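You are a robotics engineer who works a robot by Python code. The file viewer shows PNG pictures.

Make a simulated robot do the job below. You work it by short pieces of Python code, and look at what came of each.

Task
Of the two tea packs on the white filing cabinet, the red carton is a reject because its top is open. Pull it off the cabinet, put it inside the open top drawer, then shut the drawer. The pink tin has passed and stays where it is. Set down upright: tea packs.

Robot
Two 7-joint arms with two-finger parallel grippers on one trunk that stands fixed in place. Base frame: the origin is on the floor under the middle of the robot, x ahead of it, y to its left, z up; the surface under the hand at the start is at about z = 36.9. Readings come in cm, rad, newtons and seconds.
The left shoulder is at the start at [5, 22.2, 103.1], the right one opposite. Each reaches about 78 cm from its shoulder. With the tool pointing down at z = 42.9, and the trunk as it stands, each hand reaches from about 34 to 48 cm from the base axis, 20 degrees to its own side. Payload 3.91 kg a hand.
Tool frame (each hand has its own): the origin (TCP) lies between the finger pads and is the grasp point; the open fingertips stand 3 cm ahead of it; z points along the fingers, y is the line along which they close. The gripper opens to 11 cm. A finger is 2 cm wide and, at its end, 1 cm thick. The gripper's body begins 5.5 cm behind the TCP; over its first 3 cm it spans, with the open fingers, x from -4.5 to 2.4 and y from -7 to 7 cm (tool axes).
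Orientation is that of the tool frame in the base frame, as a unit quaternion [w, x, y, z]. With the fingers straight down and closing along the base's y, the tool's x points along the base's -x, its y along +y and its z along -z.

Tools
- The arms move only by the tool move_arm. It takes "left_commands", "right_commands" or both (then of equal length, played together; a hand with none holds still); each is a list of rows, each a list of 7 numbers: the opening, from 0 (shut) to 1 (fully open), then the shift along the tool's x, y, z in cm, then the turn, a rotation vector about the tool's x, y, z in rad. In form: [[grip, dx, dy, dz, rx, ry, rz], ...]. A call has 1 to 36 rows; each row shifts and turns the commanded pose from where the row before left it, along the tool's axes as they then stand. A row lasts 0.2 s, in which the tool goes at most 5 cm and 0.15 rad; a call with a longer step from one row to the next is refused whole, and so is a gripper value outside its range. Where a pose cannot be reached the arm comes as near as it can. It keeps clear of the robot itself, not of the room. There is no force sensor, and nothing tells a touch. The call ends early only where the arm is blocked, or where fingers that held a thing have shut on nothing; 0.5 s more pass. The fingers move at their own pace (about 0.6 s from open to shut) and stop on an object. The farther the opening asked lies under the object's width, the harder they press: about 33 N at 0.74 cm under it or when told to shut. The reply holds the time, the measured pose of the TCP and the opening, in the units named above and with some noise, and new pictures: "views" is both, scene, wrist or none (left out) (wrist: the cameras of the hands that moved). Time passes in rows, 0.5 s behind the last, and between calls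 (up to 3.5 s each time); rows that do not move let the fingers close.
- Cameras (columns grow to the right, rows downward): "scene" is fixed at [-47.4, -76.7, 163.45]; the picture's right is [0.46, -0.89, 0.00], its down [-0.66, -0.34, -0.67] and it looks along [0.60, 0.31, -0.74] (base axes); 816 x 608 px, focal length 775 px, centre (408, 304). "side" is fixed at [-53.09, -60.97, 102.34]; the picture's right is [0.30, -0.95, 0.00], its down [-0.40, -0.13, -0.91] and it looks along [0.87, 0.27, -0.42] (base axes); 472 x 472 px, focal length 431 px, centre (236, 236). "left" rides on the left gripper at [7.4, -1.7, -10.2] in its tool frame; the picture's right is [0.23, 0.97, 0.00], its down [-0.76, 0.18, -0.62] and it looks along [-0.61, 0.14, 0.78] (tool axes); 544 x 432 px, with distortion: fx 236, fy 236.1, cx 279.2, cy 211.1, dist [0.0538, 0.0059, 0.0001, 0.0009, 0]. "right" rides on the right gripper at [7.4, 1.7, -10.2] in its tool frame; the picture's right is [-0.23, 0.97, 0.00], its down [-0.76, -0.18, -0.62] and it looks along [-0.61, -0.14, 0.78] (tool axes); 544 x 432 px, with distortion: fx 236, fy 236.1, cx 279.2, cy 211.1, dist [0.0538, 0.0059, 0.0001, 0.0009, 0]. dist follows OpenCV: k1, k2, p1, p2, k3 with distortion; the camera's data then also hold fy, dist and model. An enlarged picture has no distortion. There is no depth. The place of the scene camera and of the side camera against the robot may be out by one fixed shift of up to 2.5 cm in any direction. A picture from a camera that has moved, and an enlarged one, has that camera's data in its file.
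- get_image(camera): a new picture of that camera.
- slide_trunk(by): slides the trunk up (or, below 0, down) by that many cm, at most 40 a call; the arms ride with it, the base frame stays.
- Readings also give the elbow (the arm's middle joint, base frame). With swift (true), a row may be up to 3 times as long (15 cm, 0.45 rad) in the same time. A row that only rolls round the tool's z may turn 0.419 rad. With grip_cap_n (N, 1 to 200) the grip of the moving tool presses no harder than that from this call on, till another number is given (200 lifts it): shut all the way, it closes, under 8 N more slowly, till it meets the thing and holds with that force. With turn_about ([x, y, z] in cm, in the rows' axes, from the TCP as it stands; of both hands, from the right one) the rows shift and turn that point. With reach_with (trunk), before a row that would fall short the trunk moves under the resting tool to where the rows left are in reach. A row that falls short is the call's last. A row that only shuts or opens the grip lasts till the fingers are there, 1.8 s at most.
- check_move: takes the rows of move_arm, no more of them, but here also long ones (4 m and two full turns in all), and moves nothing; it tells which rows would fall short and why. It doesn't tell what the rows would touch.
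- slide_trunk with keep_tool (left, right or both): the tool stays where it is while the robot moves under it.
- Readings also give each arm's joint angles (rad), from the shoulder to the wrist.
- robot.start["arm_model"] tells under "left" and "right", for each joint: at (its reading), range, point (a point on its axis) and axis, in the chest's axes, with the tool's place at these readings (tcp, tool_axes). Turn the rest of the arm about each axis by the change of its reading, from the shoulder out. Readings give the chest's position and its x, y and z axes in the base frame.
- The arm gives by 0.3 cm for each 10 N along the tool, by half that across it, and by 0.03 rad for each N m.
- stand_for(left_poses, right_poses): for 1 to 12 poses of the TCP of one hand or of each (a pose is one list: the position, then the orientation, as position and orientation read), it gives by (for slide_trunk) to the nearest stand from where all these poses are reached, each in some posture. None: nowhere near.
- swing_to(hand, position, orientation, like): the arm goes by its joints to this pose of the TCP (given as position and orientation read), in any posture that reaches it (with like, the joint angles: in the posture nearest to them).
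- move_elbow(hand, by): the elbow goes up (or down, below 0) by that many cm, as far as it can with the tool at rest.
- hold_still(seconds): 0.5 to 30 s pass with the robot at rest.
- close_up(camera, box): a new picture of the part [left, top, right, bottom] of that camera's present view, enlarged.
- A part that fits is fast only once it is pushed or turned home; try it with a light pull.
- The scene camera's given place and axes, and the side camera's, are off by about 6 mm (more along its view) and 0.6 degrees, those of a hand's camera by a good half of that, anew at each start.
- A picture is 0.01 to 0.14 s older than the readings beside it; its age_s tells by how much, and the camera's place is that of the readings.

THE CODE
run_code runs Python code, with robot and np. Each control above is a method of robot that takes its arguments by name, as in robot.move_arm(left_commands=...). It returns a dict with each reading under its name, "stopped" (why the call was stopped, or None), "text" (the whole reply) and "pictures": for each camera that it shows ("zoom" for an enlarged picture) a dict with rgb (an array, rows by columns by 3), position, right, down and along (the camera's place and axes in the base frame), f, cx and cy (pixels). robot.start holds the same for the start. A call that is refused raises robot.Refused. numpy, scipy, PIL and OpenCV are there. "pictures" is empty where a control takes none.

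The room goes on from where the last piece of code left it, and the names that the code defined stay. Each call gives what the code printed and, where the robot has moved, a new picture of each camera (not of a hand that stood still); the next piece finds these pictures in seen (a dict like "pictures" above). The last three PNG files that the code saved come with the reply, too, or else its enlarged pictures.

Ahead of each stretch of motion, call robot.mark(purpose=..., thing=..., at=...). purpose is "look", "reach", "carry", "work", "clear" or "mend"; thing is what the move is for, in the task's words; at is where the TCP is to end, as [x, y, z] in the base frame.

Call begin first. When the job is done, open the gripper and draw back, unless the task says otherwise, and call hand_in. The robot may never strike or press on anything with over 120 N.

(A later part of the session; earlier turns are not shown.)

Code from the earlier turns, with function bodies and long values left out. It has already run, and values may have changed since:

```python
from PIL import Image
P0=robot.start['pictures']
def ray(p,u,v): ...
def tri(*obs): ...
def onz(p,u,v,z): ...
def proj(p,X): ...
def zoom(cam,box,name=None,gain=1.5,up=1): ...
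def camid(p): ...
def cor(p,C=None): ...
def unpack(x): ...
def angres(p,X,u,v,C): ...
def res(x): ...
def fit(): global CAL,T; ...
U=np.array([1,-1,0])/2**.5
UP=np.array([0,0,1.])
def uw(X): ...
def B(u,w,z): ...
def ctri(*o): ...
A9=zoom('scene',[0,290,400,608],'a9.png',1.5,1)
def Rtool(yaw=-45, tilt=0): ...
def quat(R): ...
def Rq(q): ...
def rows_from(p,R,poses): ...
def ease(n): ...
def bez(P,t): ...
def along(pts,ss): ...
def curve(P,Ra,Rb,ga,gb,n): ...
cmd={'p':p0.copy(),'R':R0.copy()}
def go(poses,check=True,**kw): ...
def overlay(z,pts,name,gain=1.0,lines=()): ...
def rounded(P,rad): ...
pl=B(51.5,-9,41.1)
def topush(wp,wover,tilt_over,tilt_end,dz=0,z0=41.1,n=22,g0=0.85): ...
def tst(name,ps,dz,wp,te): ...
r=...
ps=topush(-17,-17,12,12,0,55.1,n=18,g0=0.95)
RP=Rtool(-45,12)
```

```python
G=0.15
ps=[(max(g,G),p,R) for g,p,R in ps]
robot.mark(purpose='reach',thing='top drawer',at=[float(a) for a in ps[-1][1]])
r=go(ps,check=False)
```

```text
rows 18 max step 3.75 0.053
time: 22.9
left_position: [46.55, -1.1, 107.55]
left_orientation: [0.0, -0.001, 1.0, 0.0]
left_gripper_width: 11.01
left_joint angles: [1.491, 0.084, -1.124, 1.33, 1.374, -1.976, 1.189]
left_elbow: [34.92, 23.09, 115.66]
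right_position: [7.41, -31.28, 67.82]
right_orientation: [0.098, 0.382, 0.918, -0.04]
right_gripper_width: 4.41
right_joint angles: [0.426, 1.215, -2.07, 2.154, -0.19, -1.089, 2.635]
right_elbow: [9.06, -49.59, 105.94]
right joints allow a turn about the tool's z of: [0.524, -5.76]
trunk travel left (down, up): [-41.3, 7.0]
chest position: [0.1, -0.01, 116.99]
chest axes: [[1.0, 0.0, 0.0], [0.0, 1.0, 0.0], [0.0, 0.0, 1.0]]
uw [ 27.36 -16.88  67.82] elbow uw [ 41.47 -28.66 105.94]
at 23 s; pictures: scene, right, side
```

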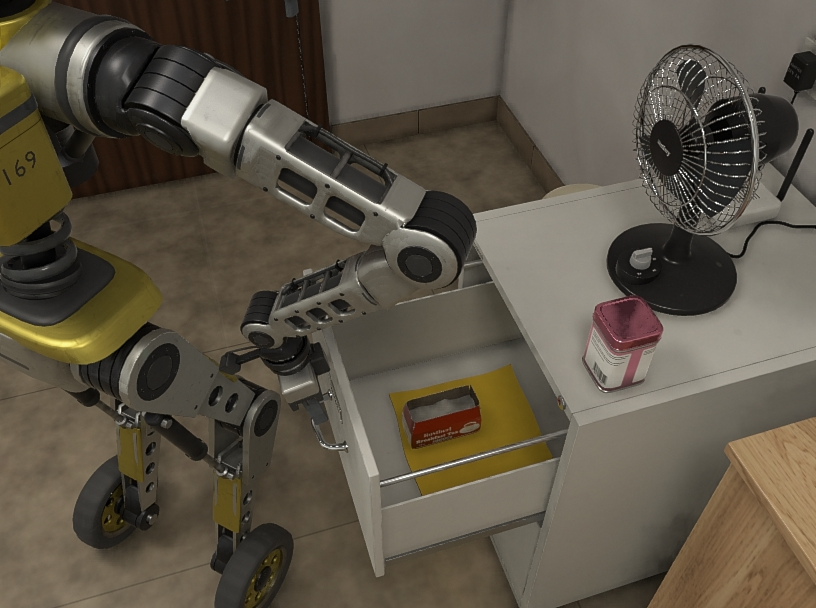

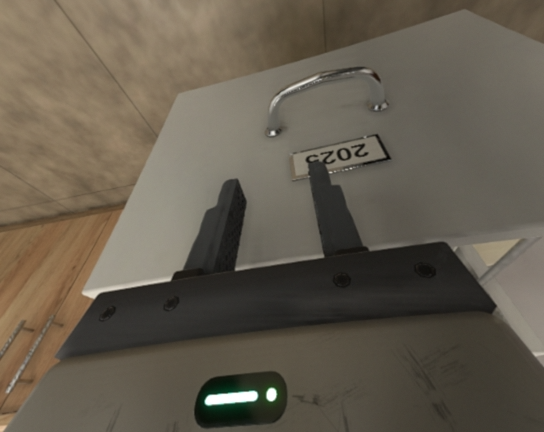

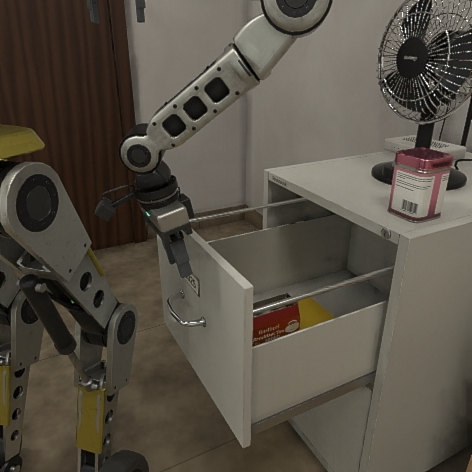

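```python
g=robot.get_image(camera='right');print(g['text'])
Image.fromarray(g['pictures']['right']['rgb']).save('g0.png')
G1=zoom('scene',[470,480,600,608],'g1.png',2.0,1)
G2=zoom('left',[0,0,220,120],'g2.png',1.5,2)
pp=curve([cmd['p'],B(58.5,-17,67.8)],RP,RP,G,G,24)
print(robot.check_move(right_commands=rows_from(cmd['p'],cmd['R'],pp))['text'])
```

```text
taken
every row is in reach
at 24 s; pictures: scene, right, side, g0.png, g1.png, g2.png
```

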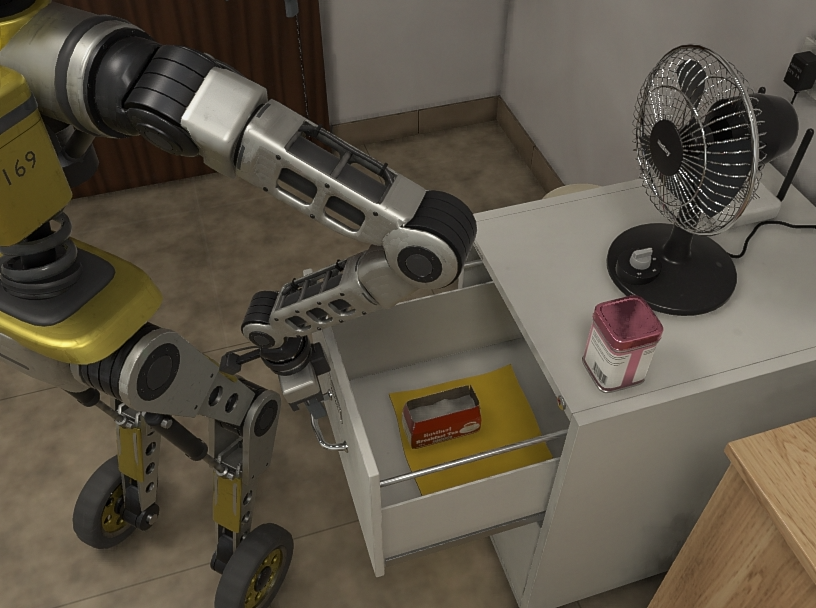

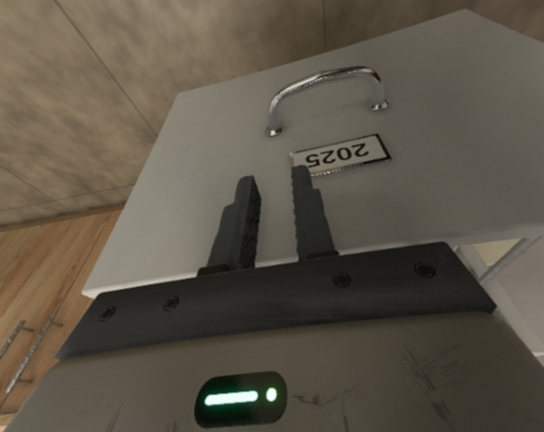

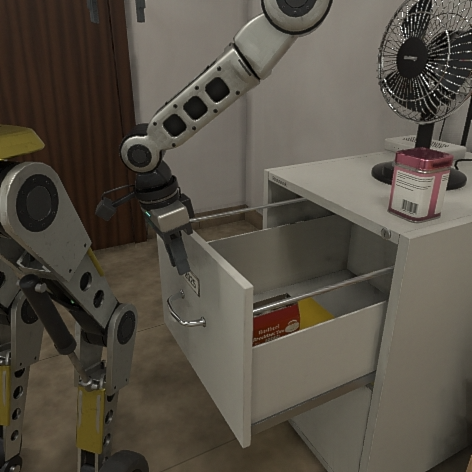

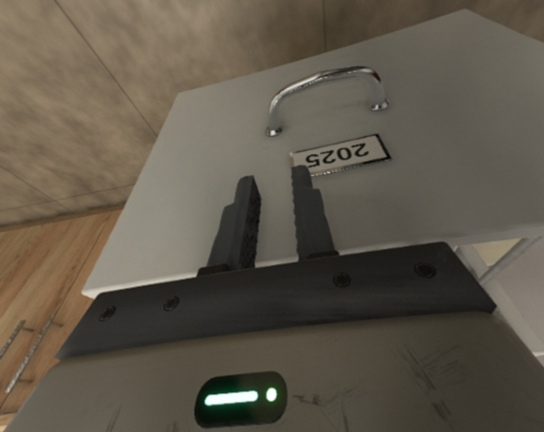

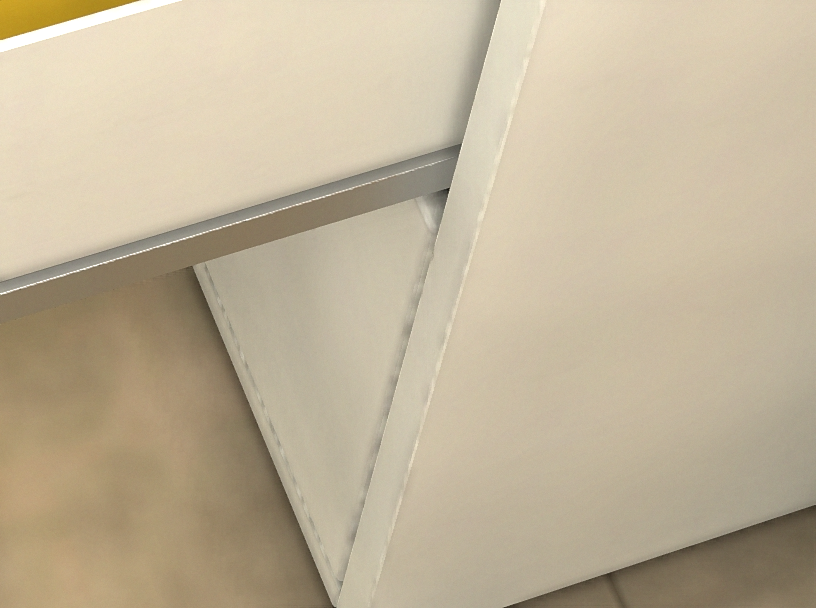

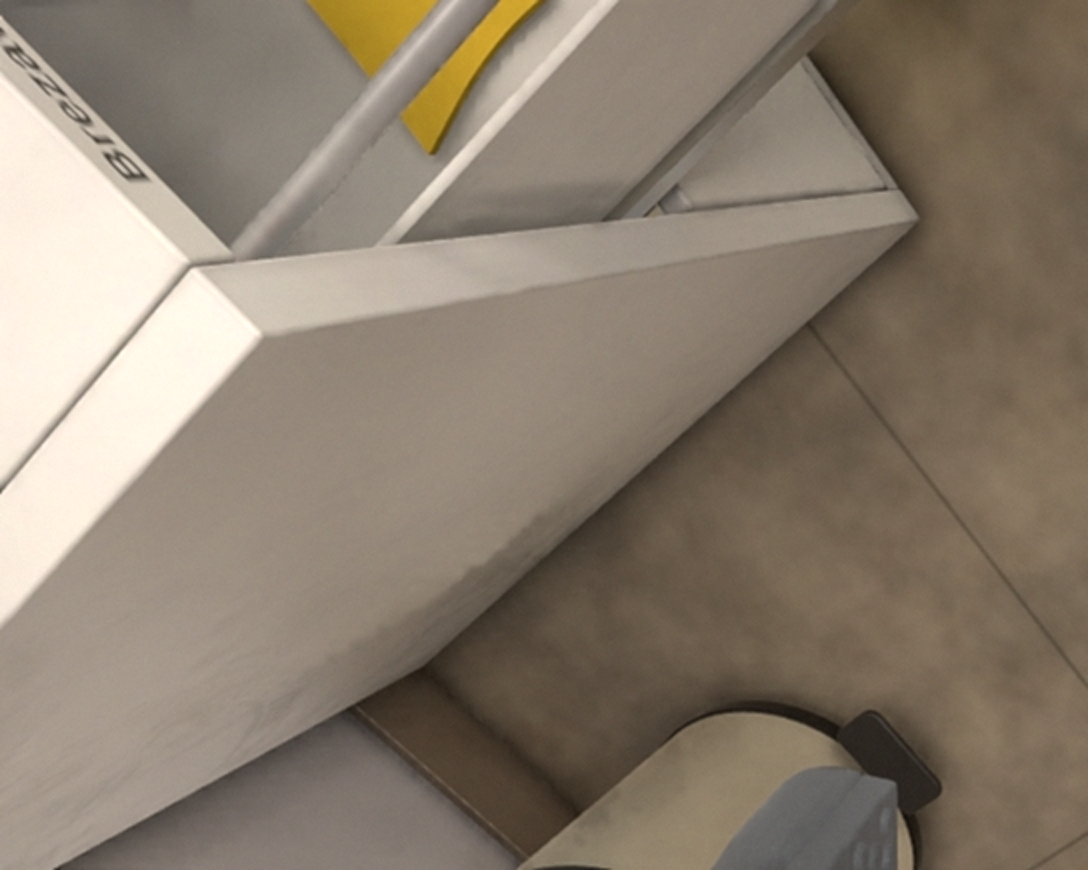

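```python
robot.mark(purpose='work',thing='top drawer',at=[float(a) for a in B(60.4,-17,67.8)])
r=go(pp,check=False)
H1=zoom('scene',[500,330,640,435],'h1.png',1.5,1)
H2=zoom('side',[300,170,420,290],'h2.png',1.5,2)
```

```text
rows 24 max step 2.02 0.0
time: 29.6
left_position: [46.54, -1.07, 107.54]
left_orientation: [0.0, -0.001, 1.0, 0.0]
left_gripper_width: 11.01
left_joint angles: [1.491, 0.084, -1.122, 1.33, 1.375, -1.976, 1.189]
left_elbow: [34.92, 23.09, 115.66]
right_position: [29.44, -53.46, 67.79]
right_orientation: [0.095, 0.381, 0.919, -0.039]
right_gripper_width: 1.6
right_joint angles: [1.004, 1.323, -2.058, 1.421, 1.166, -0.431, 1.281]
right_elbow: [12.27, -50.89, 111.37]
right joints allow a turn about the tool's z of: [1.745, -4.363]
trunk travel left (down, up): [-41.3, 7.0]
chest position: [0.1, -0.01, 116.93]
chest axes: [[1.0, 0.0, 0.0], [0.0, 1.0, 0.0], [0.0, 0.0, 1.0]]
uw [ 58.62 -16.98  67.79] elbow uw [ 44.66 -27.31 111.37]
at 30 s; pictures: scene, right, side, h1.png, h2.png
```

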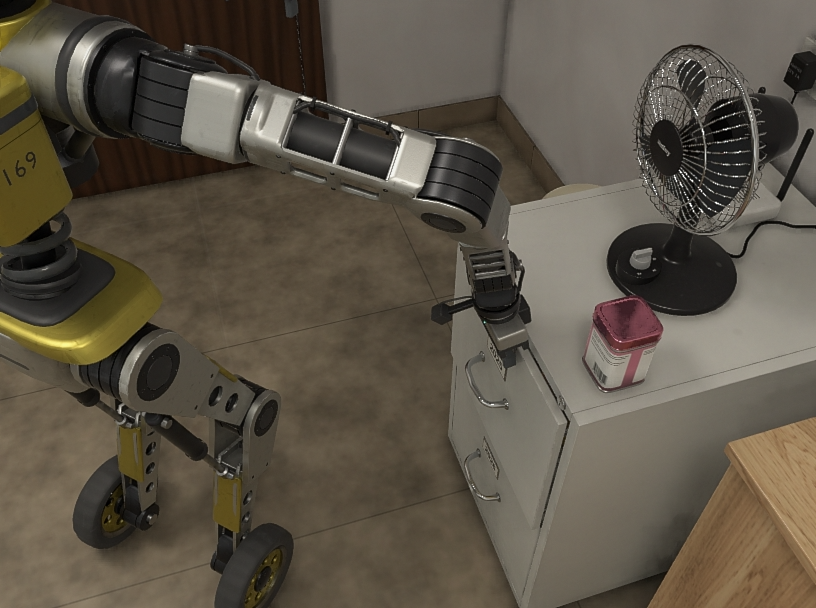

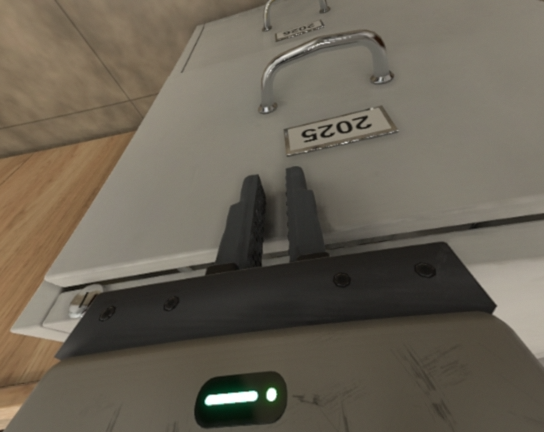

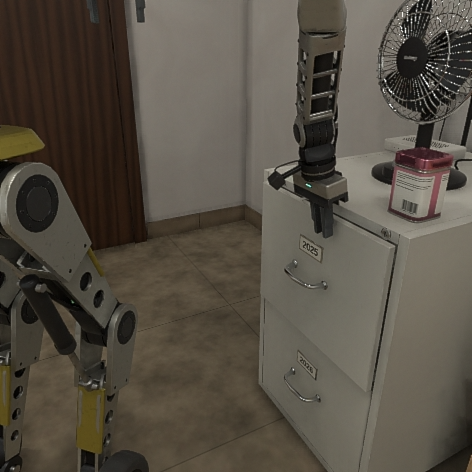

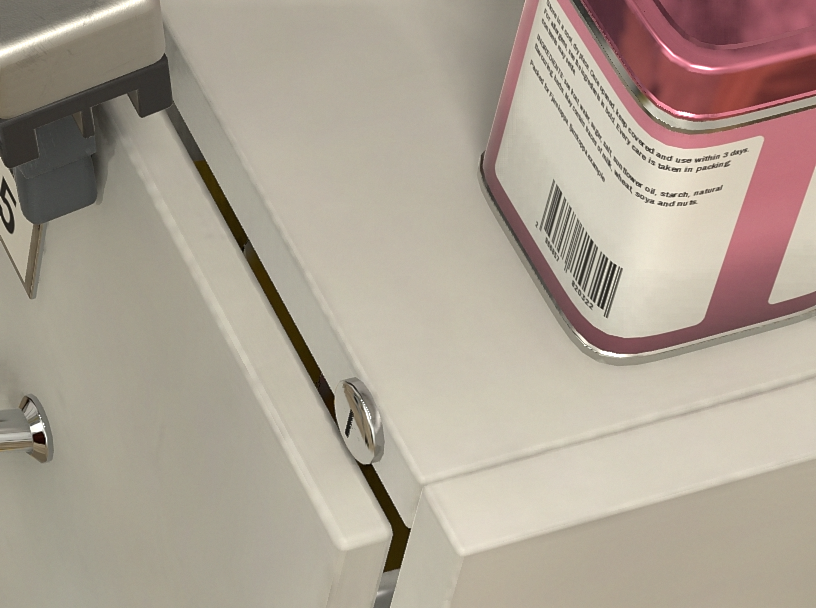

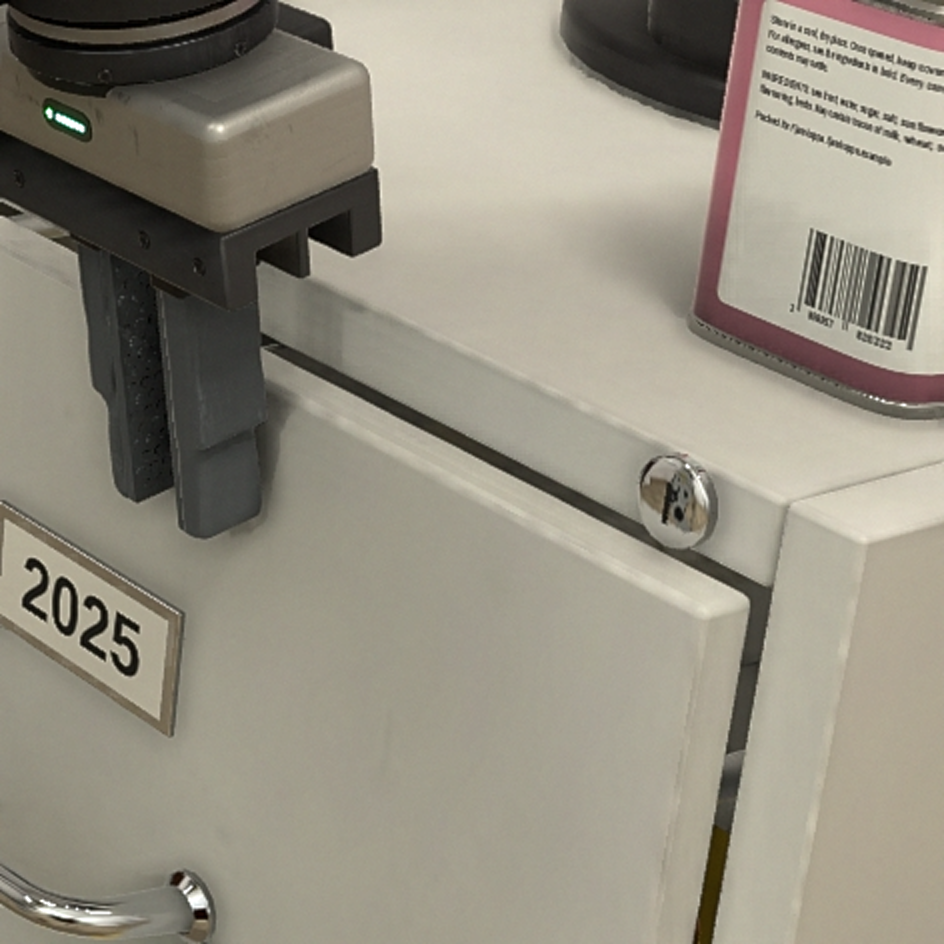

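```python
print('front corner',ctri((H1,342,549),(H2,703,617)),uw(onz(cor(H1),342,549,68.47)))
print('seam',ctri((H1,423,487),(H2,790,503)),'cabnear',ctri((H1,461,555),(H2,865,541)))
I1=zoom('scene',[440,335,560,515],'i1.png',1.9,2)
I2=zoom('side',[240,230,420,410],'i2.png',1.8,2)
```

```text
front corner (array([ 60.13, -33.  ,  68.4 ]), [0.02, 0.02]) [ 60.1  -33.06  68.47]
seam (array([ 61.7 , -33.43,  70.97]), [0.0, 0.0]) cabnear (array([ 61.74, -35.46,  70.9 ]), [0.0, 0.0])
at 30 s; pictures: i1.png, i2.png
```

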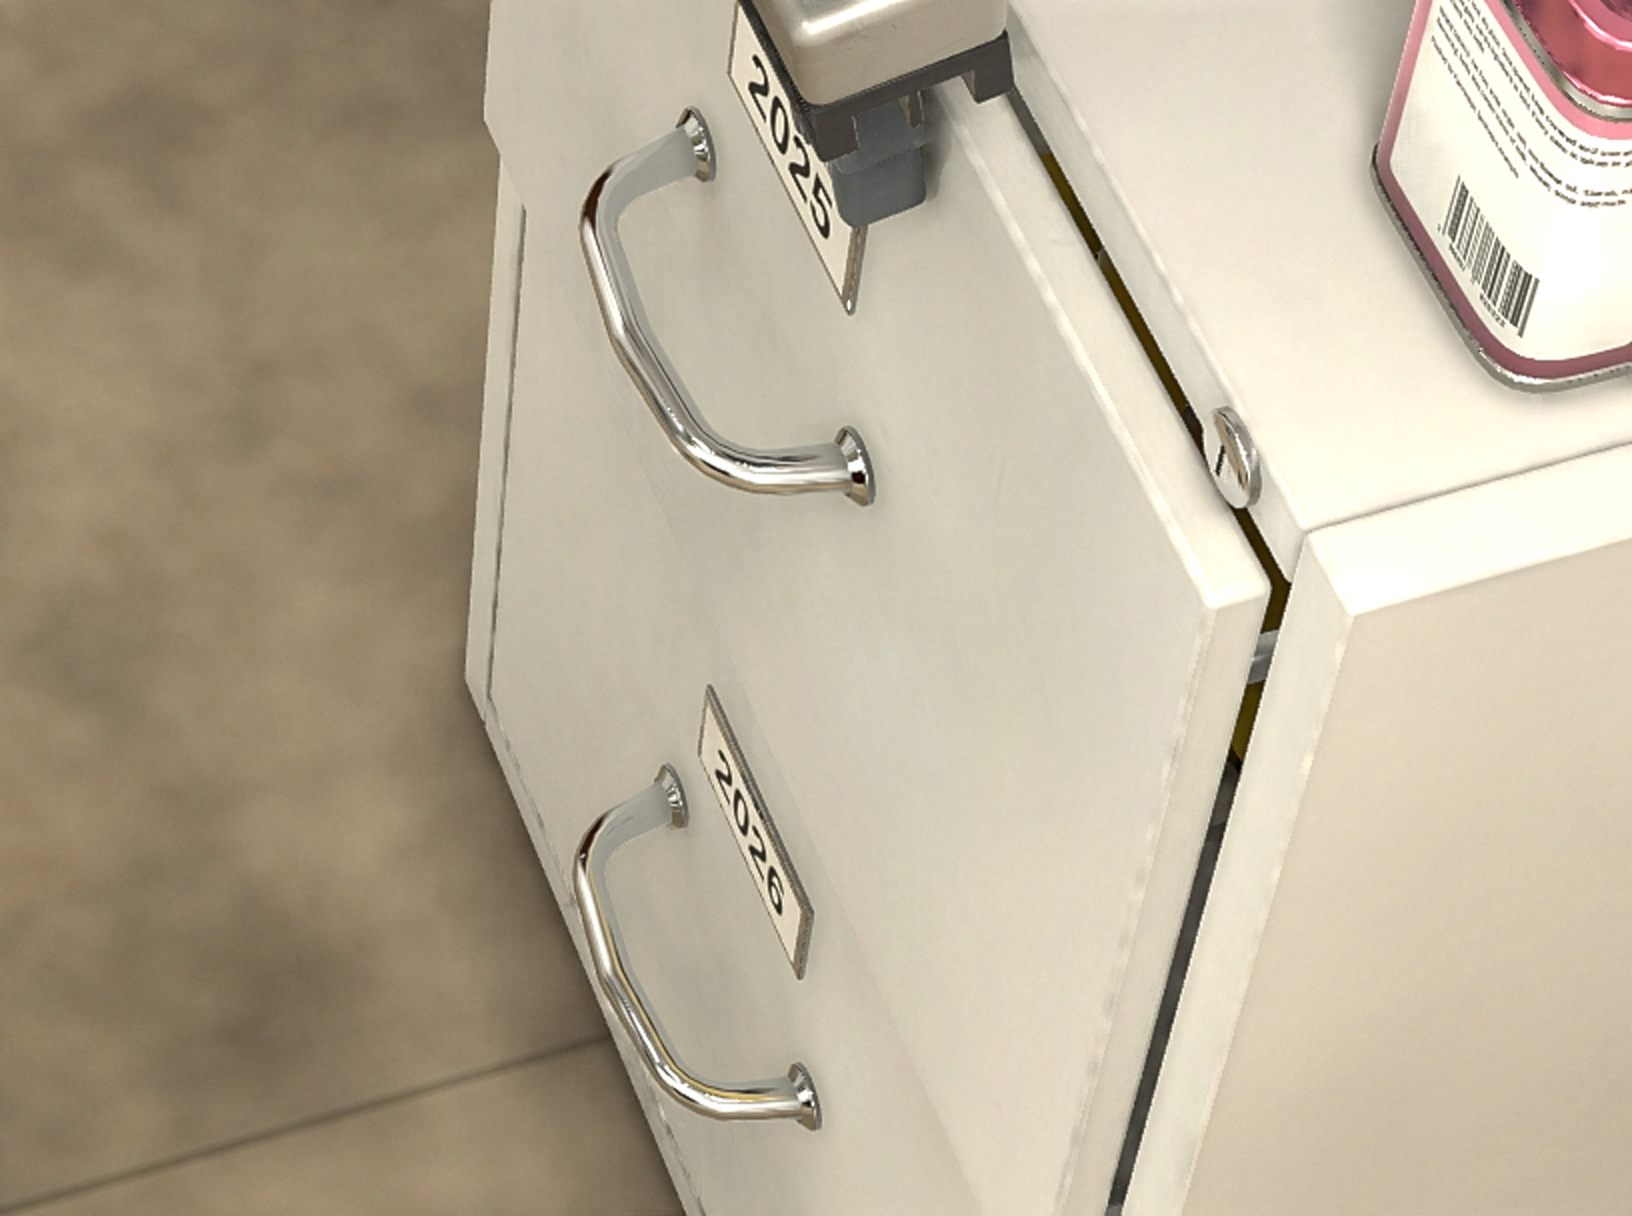

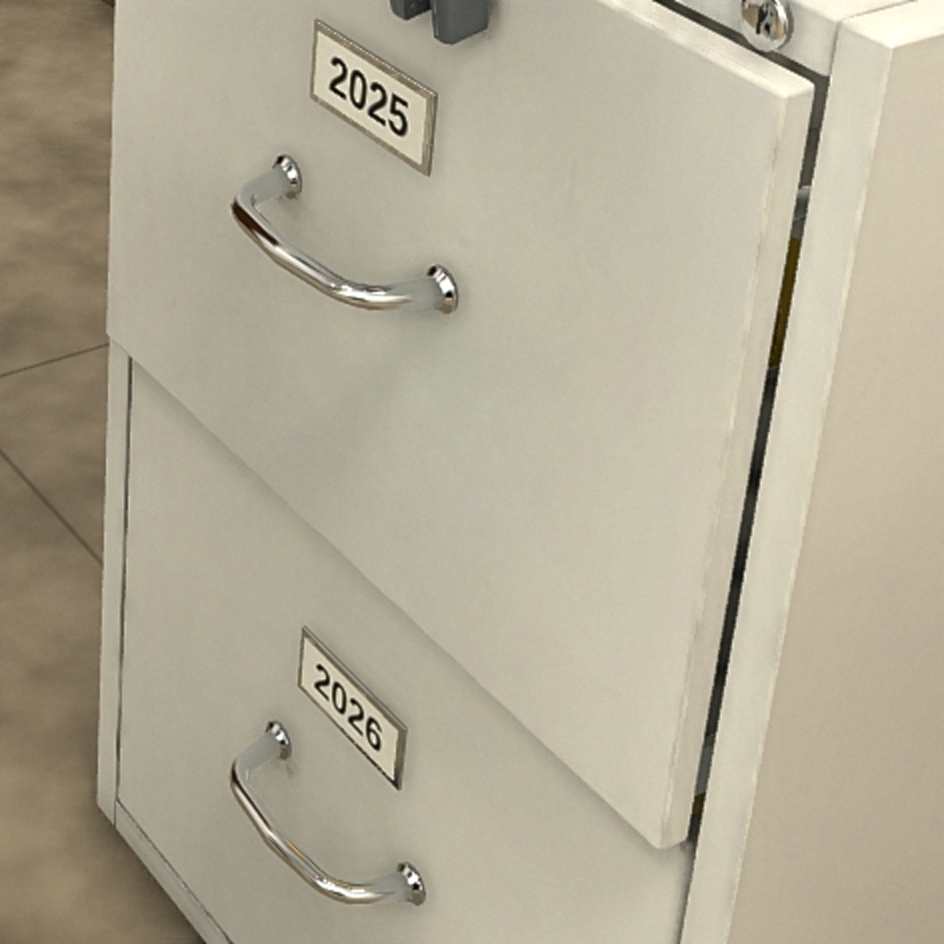

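```python
a=[ctri((I1,850,315),(I2,429,177))[0],ctri((I1,728,72),(I2,311,96))[0],ctri((I1,855,466),(I2,442,289))[0]]
b=[ctri((I1,801,979),(I2,400,789))[0],ctri((I1,698,753),(I2,298,684))[0],ctri((I1,806,1096),(I2,411,884))[0]]
print(a,b);d=np.mean([y[0]-x[0] for x,y in zip(a,b)]);print(d)
step=float(np.clip(d,1.65,1.9))+0.2
r=go(curve([cmd['p'],cmd['p']+step*U],RP,RP,G,G,6))
H1=zoom('scene',[500,330,640,435],'h1.png',1.5,1)
I3=zoom('side',[240,230,420,410],'i2.png',1.8,2)
```

```text
[array([ 59.84, -16.2 ,  57.45]), array([59.79, -8.05, 57.56]), array([ 59.83, -17.66,  52.94])] [array([ 61.39, -16.38,  24.47]), array([61.29, -8.24, 24.56]), array([ 61.47, -17.68,  19.67])]
1.5633333333333326
rows 6 max step 0.46 0.0
every row is in reach
time: 30.9
left_position: [46.52, -1.06, 107.55]
left_orientation: [0.0, -0.001, 1.0, 0.0]
left_gripper_width: 11.01
left_joint angles: [1.491, 0.084, -1.122, 1.33, 1.375, -1.976, 1.189]
left_elbow: [34.92, 23.09, 115.66]
right_position: [30.52, -54.5, 67.87]
right_orientation: [0.095, 0.381, 0.919, -0.039]
right_gripper_width: 1.6
right_joint angles: [1.009, 1.299, -2.051, 1.346, 1.295, -0.428, 1.15]
right_elbow: [12.74, -50.57, 111.29]
right joints allow a turn about the tool's z of: [1.92, -4.189]
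trunk travel left (down, up): [-41.3, 7.0]
chest position: [0.08, 0.02, 116.93]
chest axes: [[1.0, 0.0, 0.0002], [0.0, 1.0, -0.0003], [-0.0002, 0.0003, 1.0]]
uw [ 60.12 -16.96  67.87] elbow uw [ 44.77 -26.75 111.29]
at 31 s; pictures: scene, right, side, h1.png, i2.png
```

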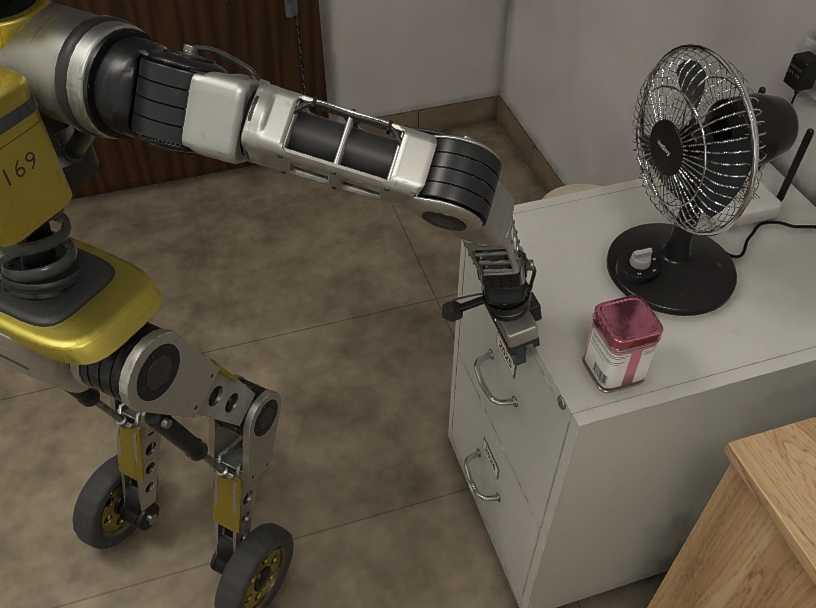

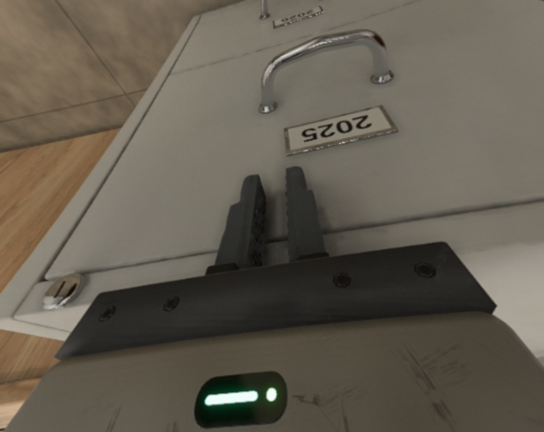

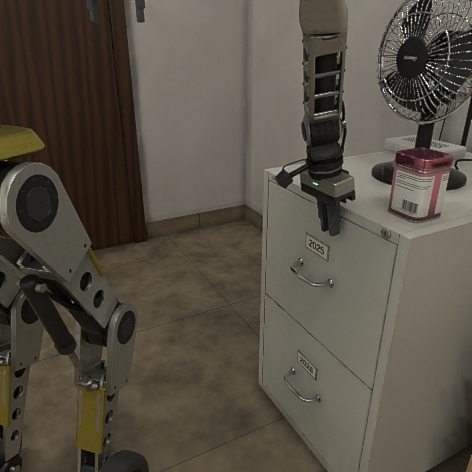

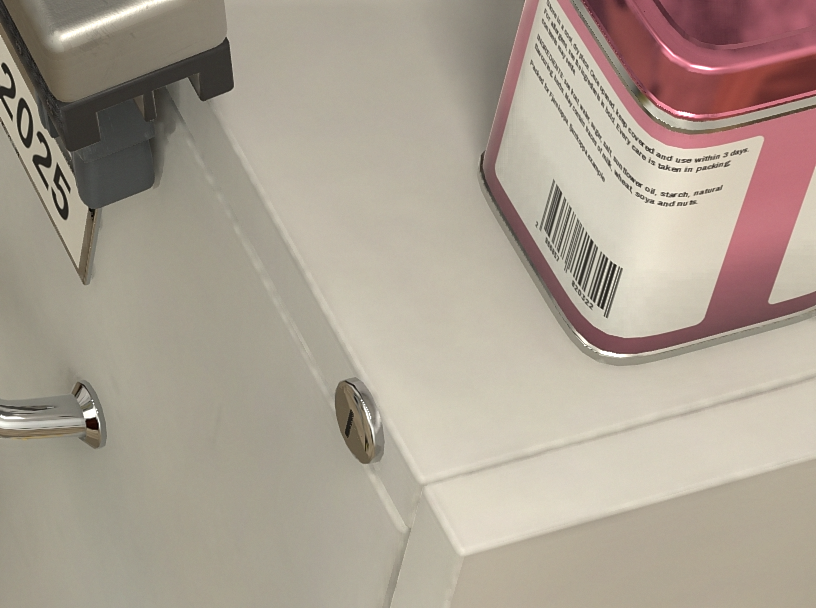

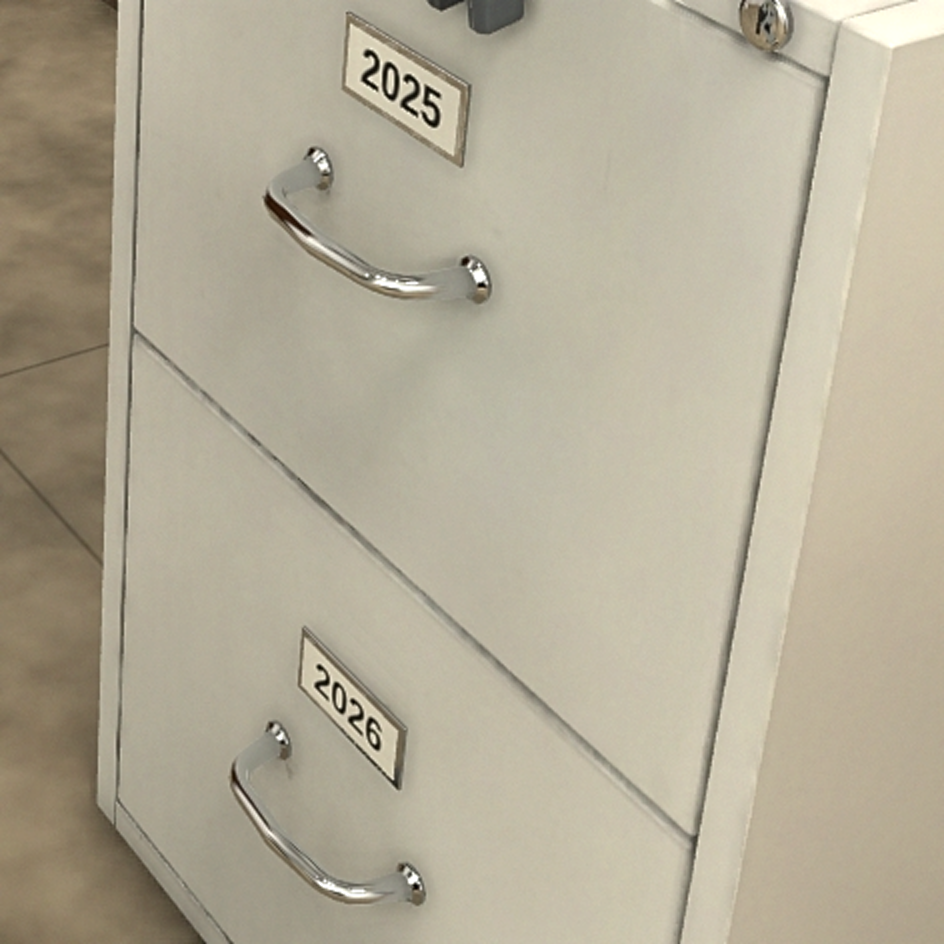

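```python
end=B(45,-17,76)
robot.mark(purpose='clear',thing='top drawer',at=[float(a) for a in end])
ps=curve([cmd['p'],B(52,-17,68.5),end],RP,RP,G,G,9)
ps=[(G if i<3 else 1.0,p,R) for i,(g,p,R) in enumerate(ps)]
r=go(ps)
I4=zoom('side',[240,130,470,360],'i4.png',1.6,2)
I5=zoom('side',[240,230,420,410],'i5.png',1.8,2)
```

```text
rows 9 max step 3.09 0.0
every row is in reach
time: 33.1
left_position: [46.52, -1.08, 107.54]
left_orientation: [0.0, -0.001, 1.0, 0.0]
left_gripper_width: 11.01
left_joint angles: [1.491, 0.084, -1.122, 1.33, 1.375, -1.976, 1.189]
left_elbow: [34.92, 23.09, 115.66]
right_position: [19.81, -43.8, 76.1]
right_orientation: [0.097, 0.381, 0.919, -0.041]
right_gripper_width: 10.98
right_joint angles: [0.932, 1.689, -1.976, 2.14, 0.574, -0.726, 1.785]
right_elbow: [3.19, -51.84, 117.42]
right joints allow a turn about the tool's z of: [1.222, -4.887]
trunk travel left (down, up): [-41.3, 7.0]
chest position: [0.1, -0.01, 116.93]
chest axes: [[1.0, 0.0, 0.0001], [0.0, 1.0, 0.0], [-0.0001, 0.0, 1.0]]
uw [ 44.98 -16.96  76.1 ] elbow uw [ 38.91 -34.4  117.42]
at 33 s; pictures: scene, right, side, i4.png, i5.png
```

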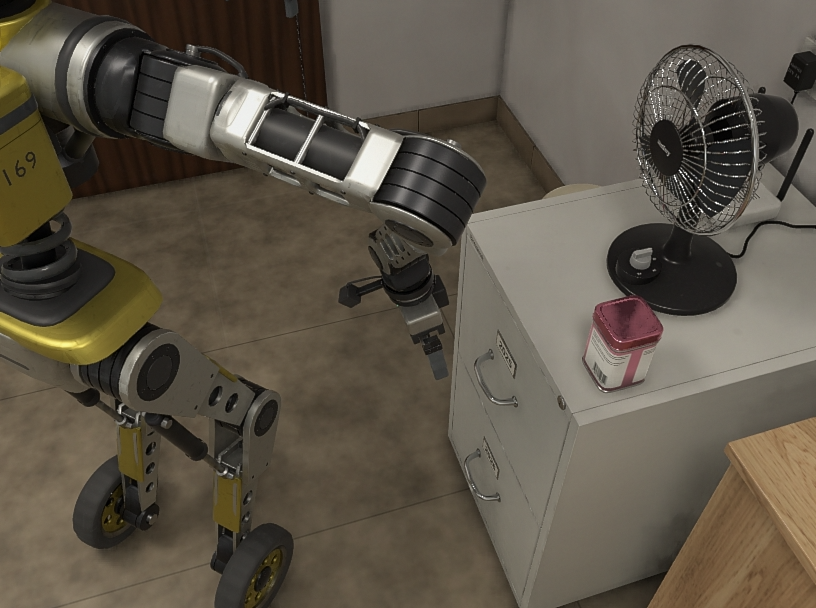

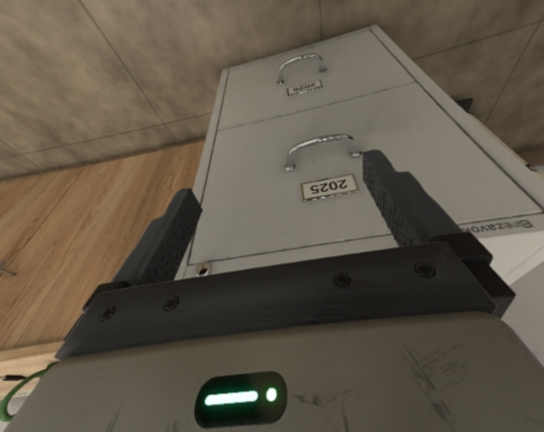

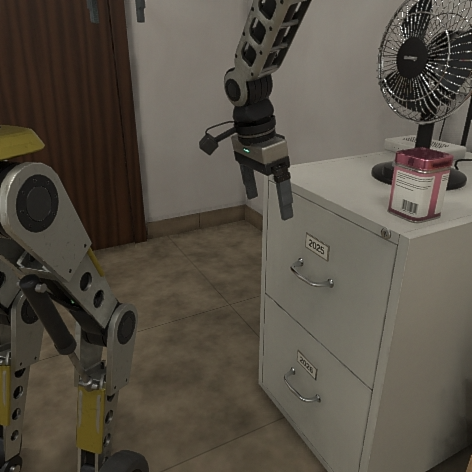

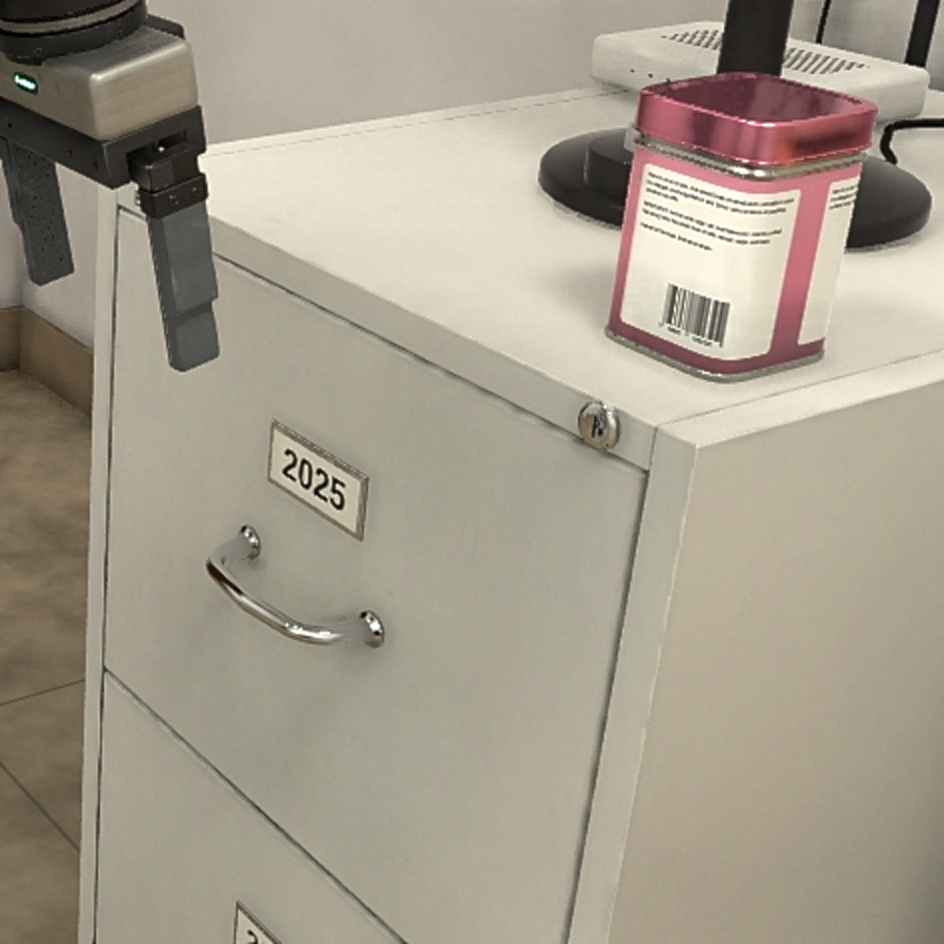

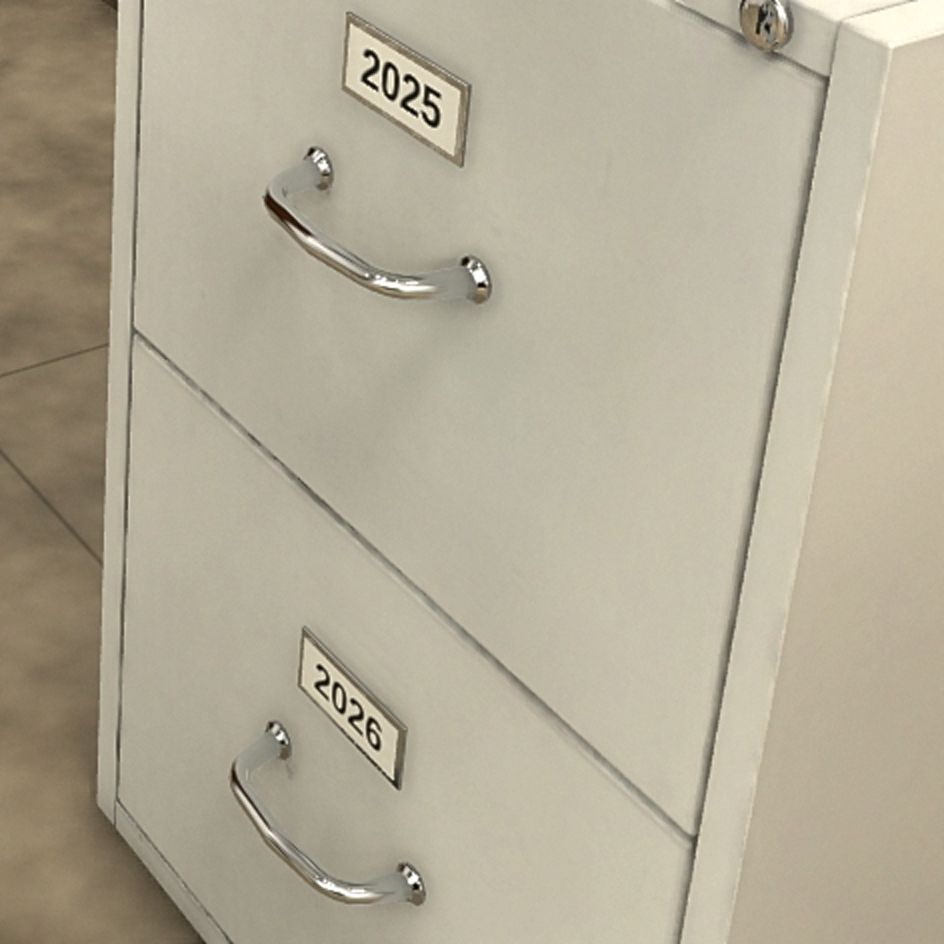

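Request:
hand_in()

```text
Handed in.
```

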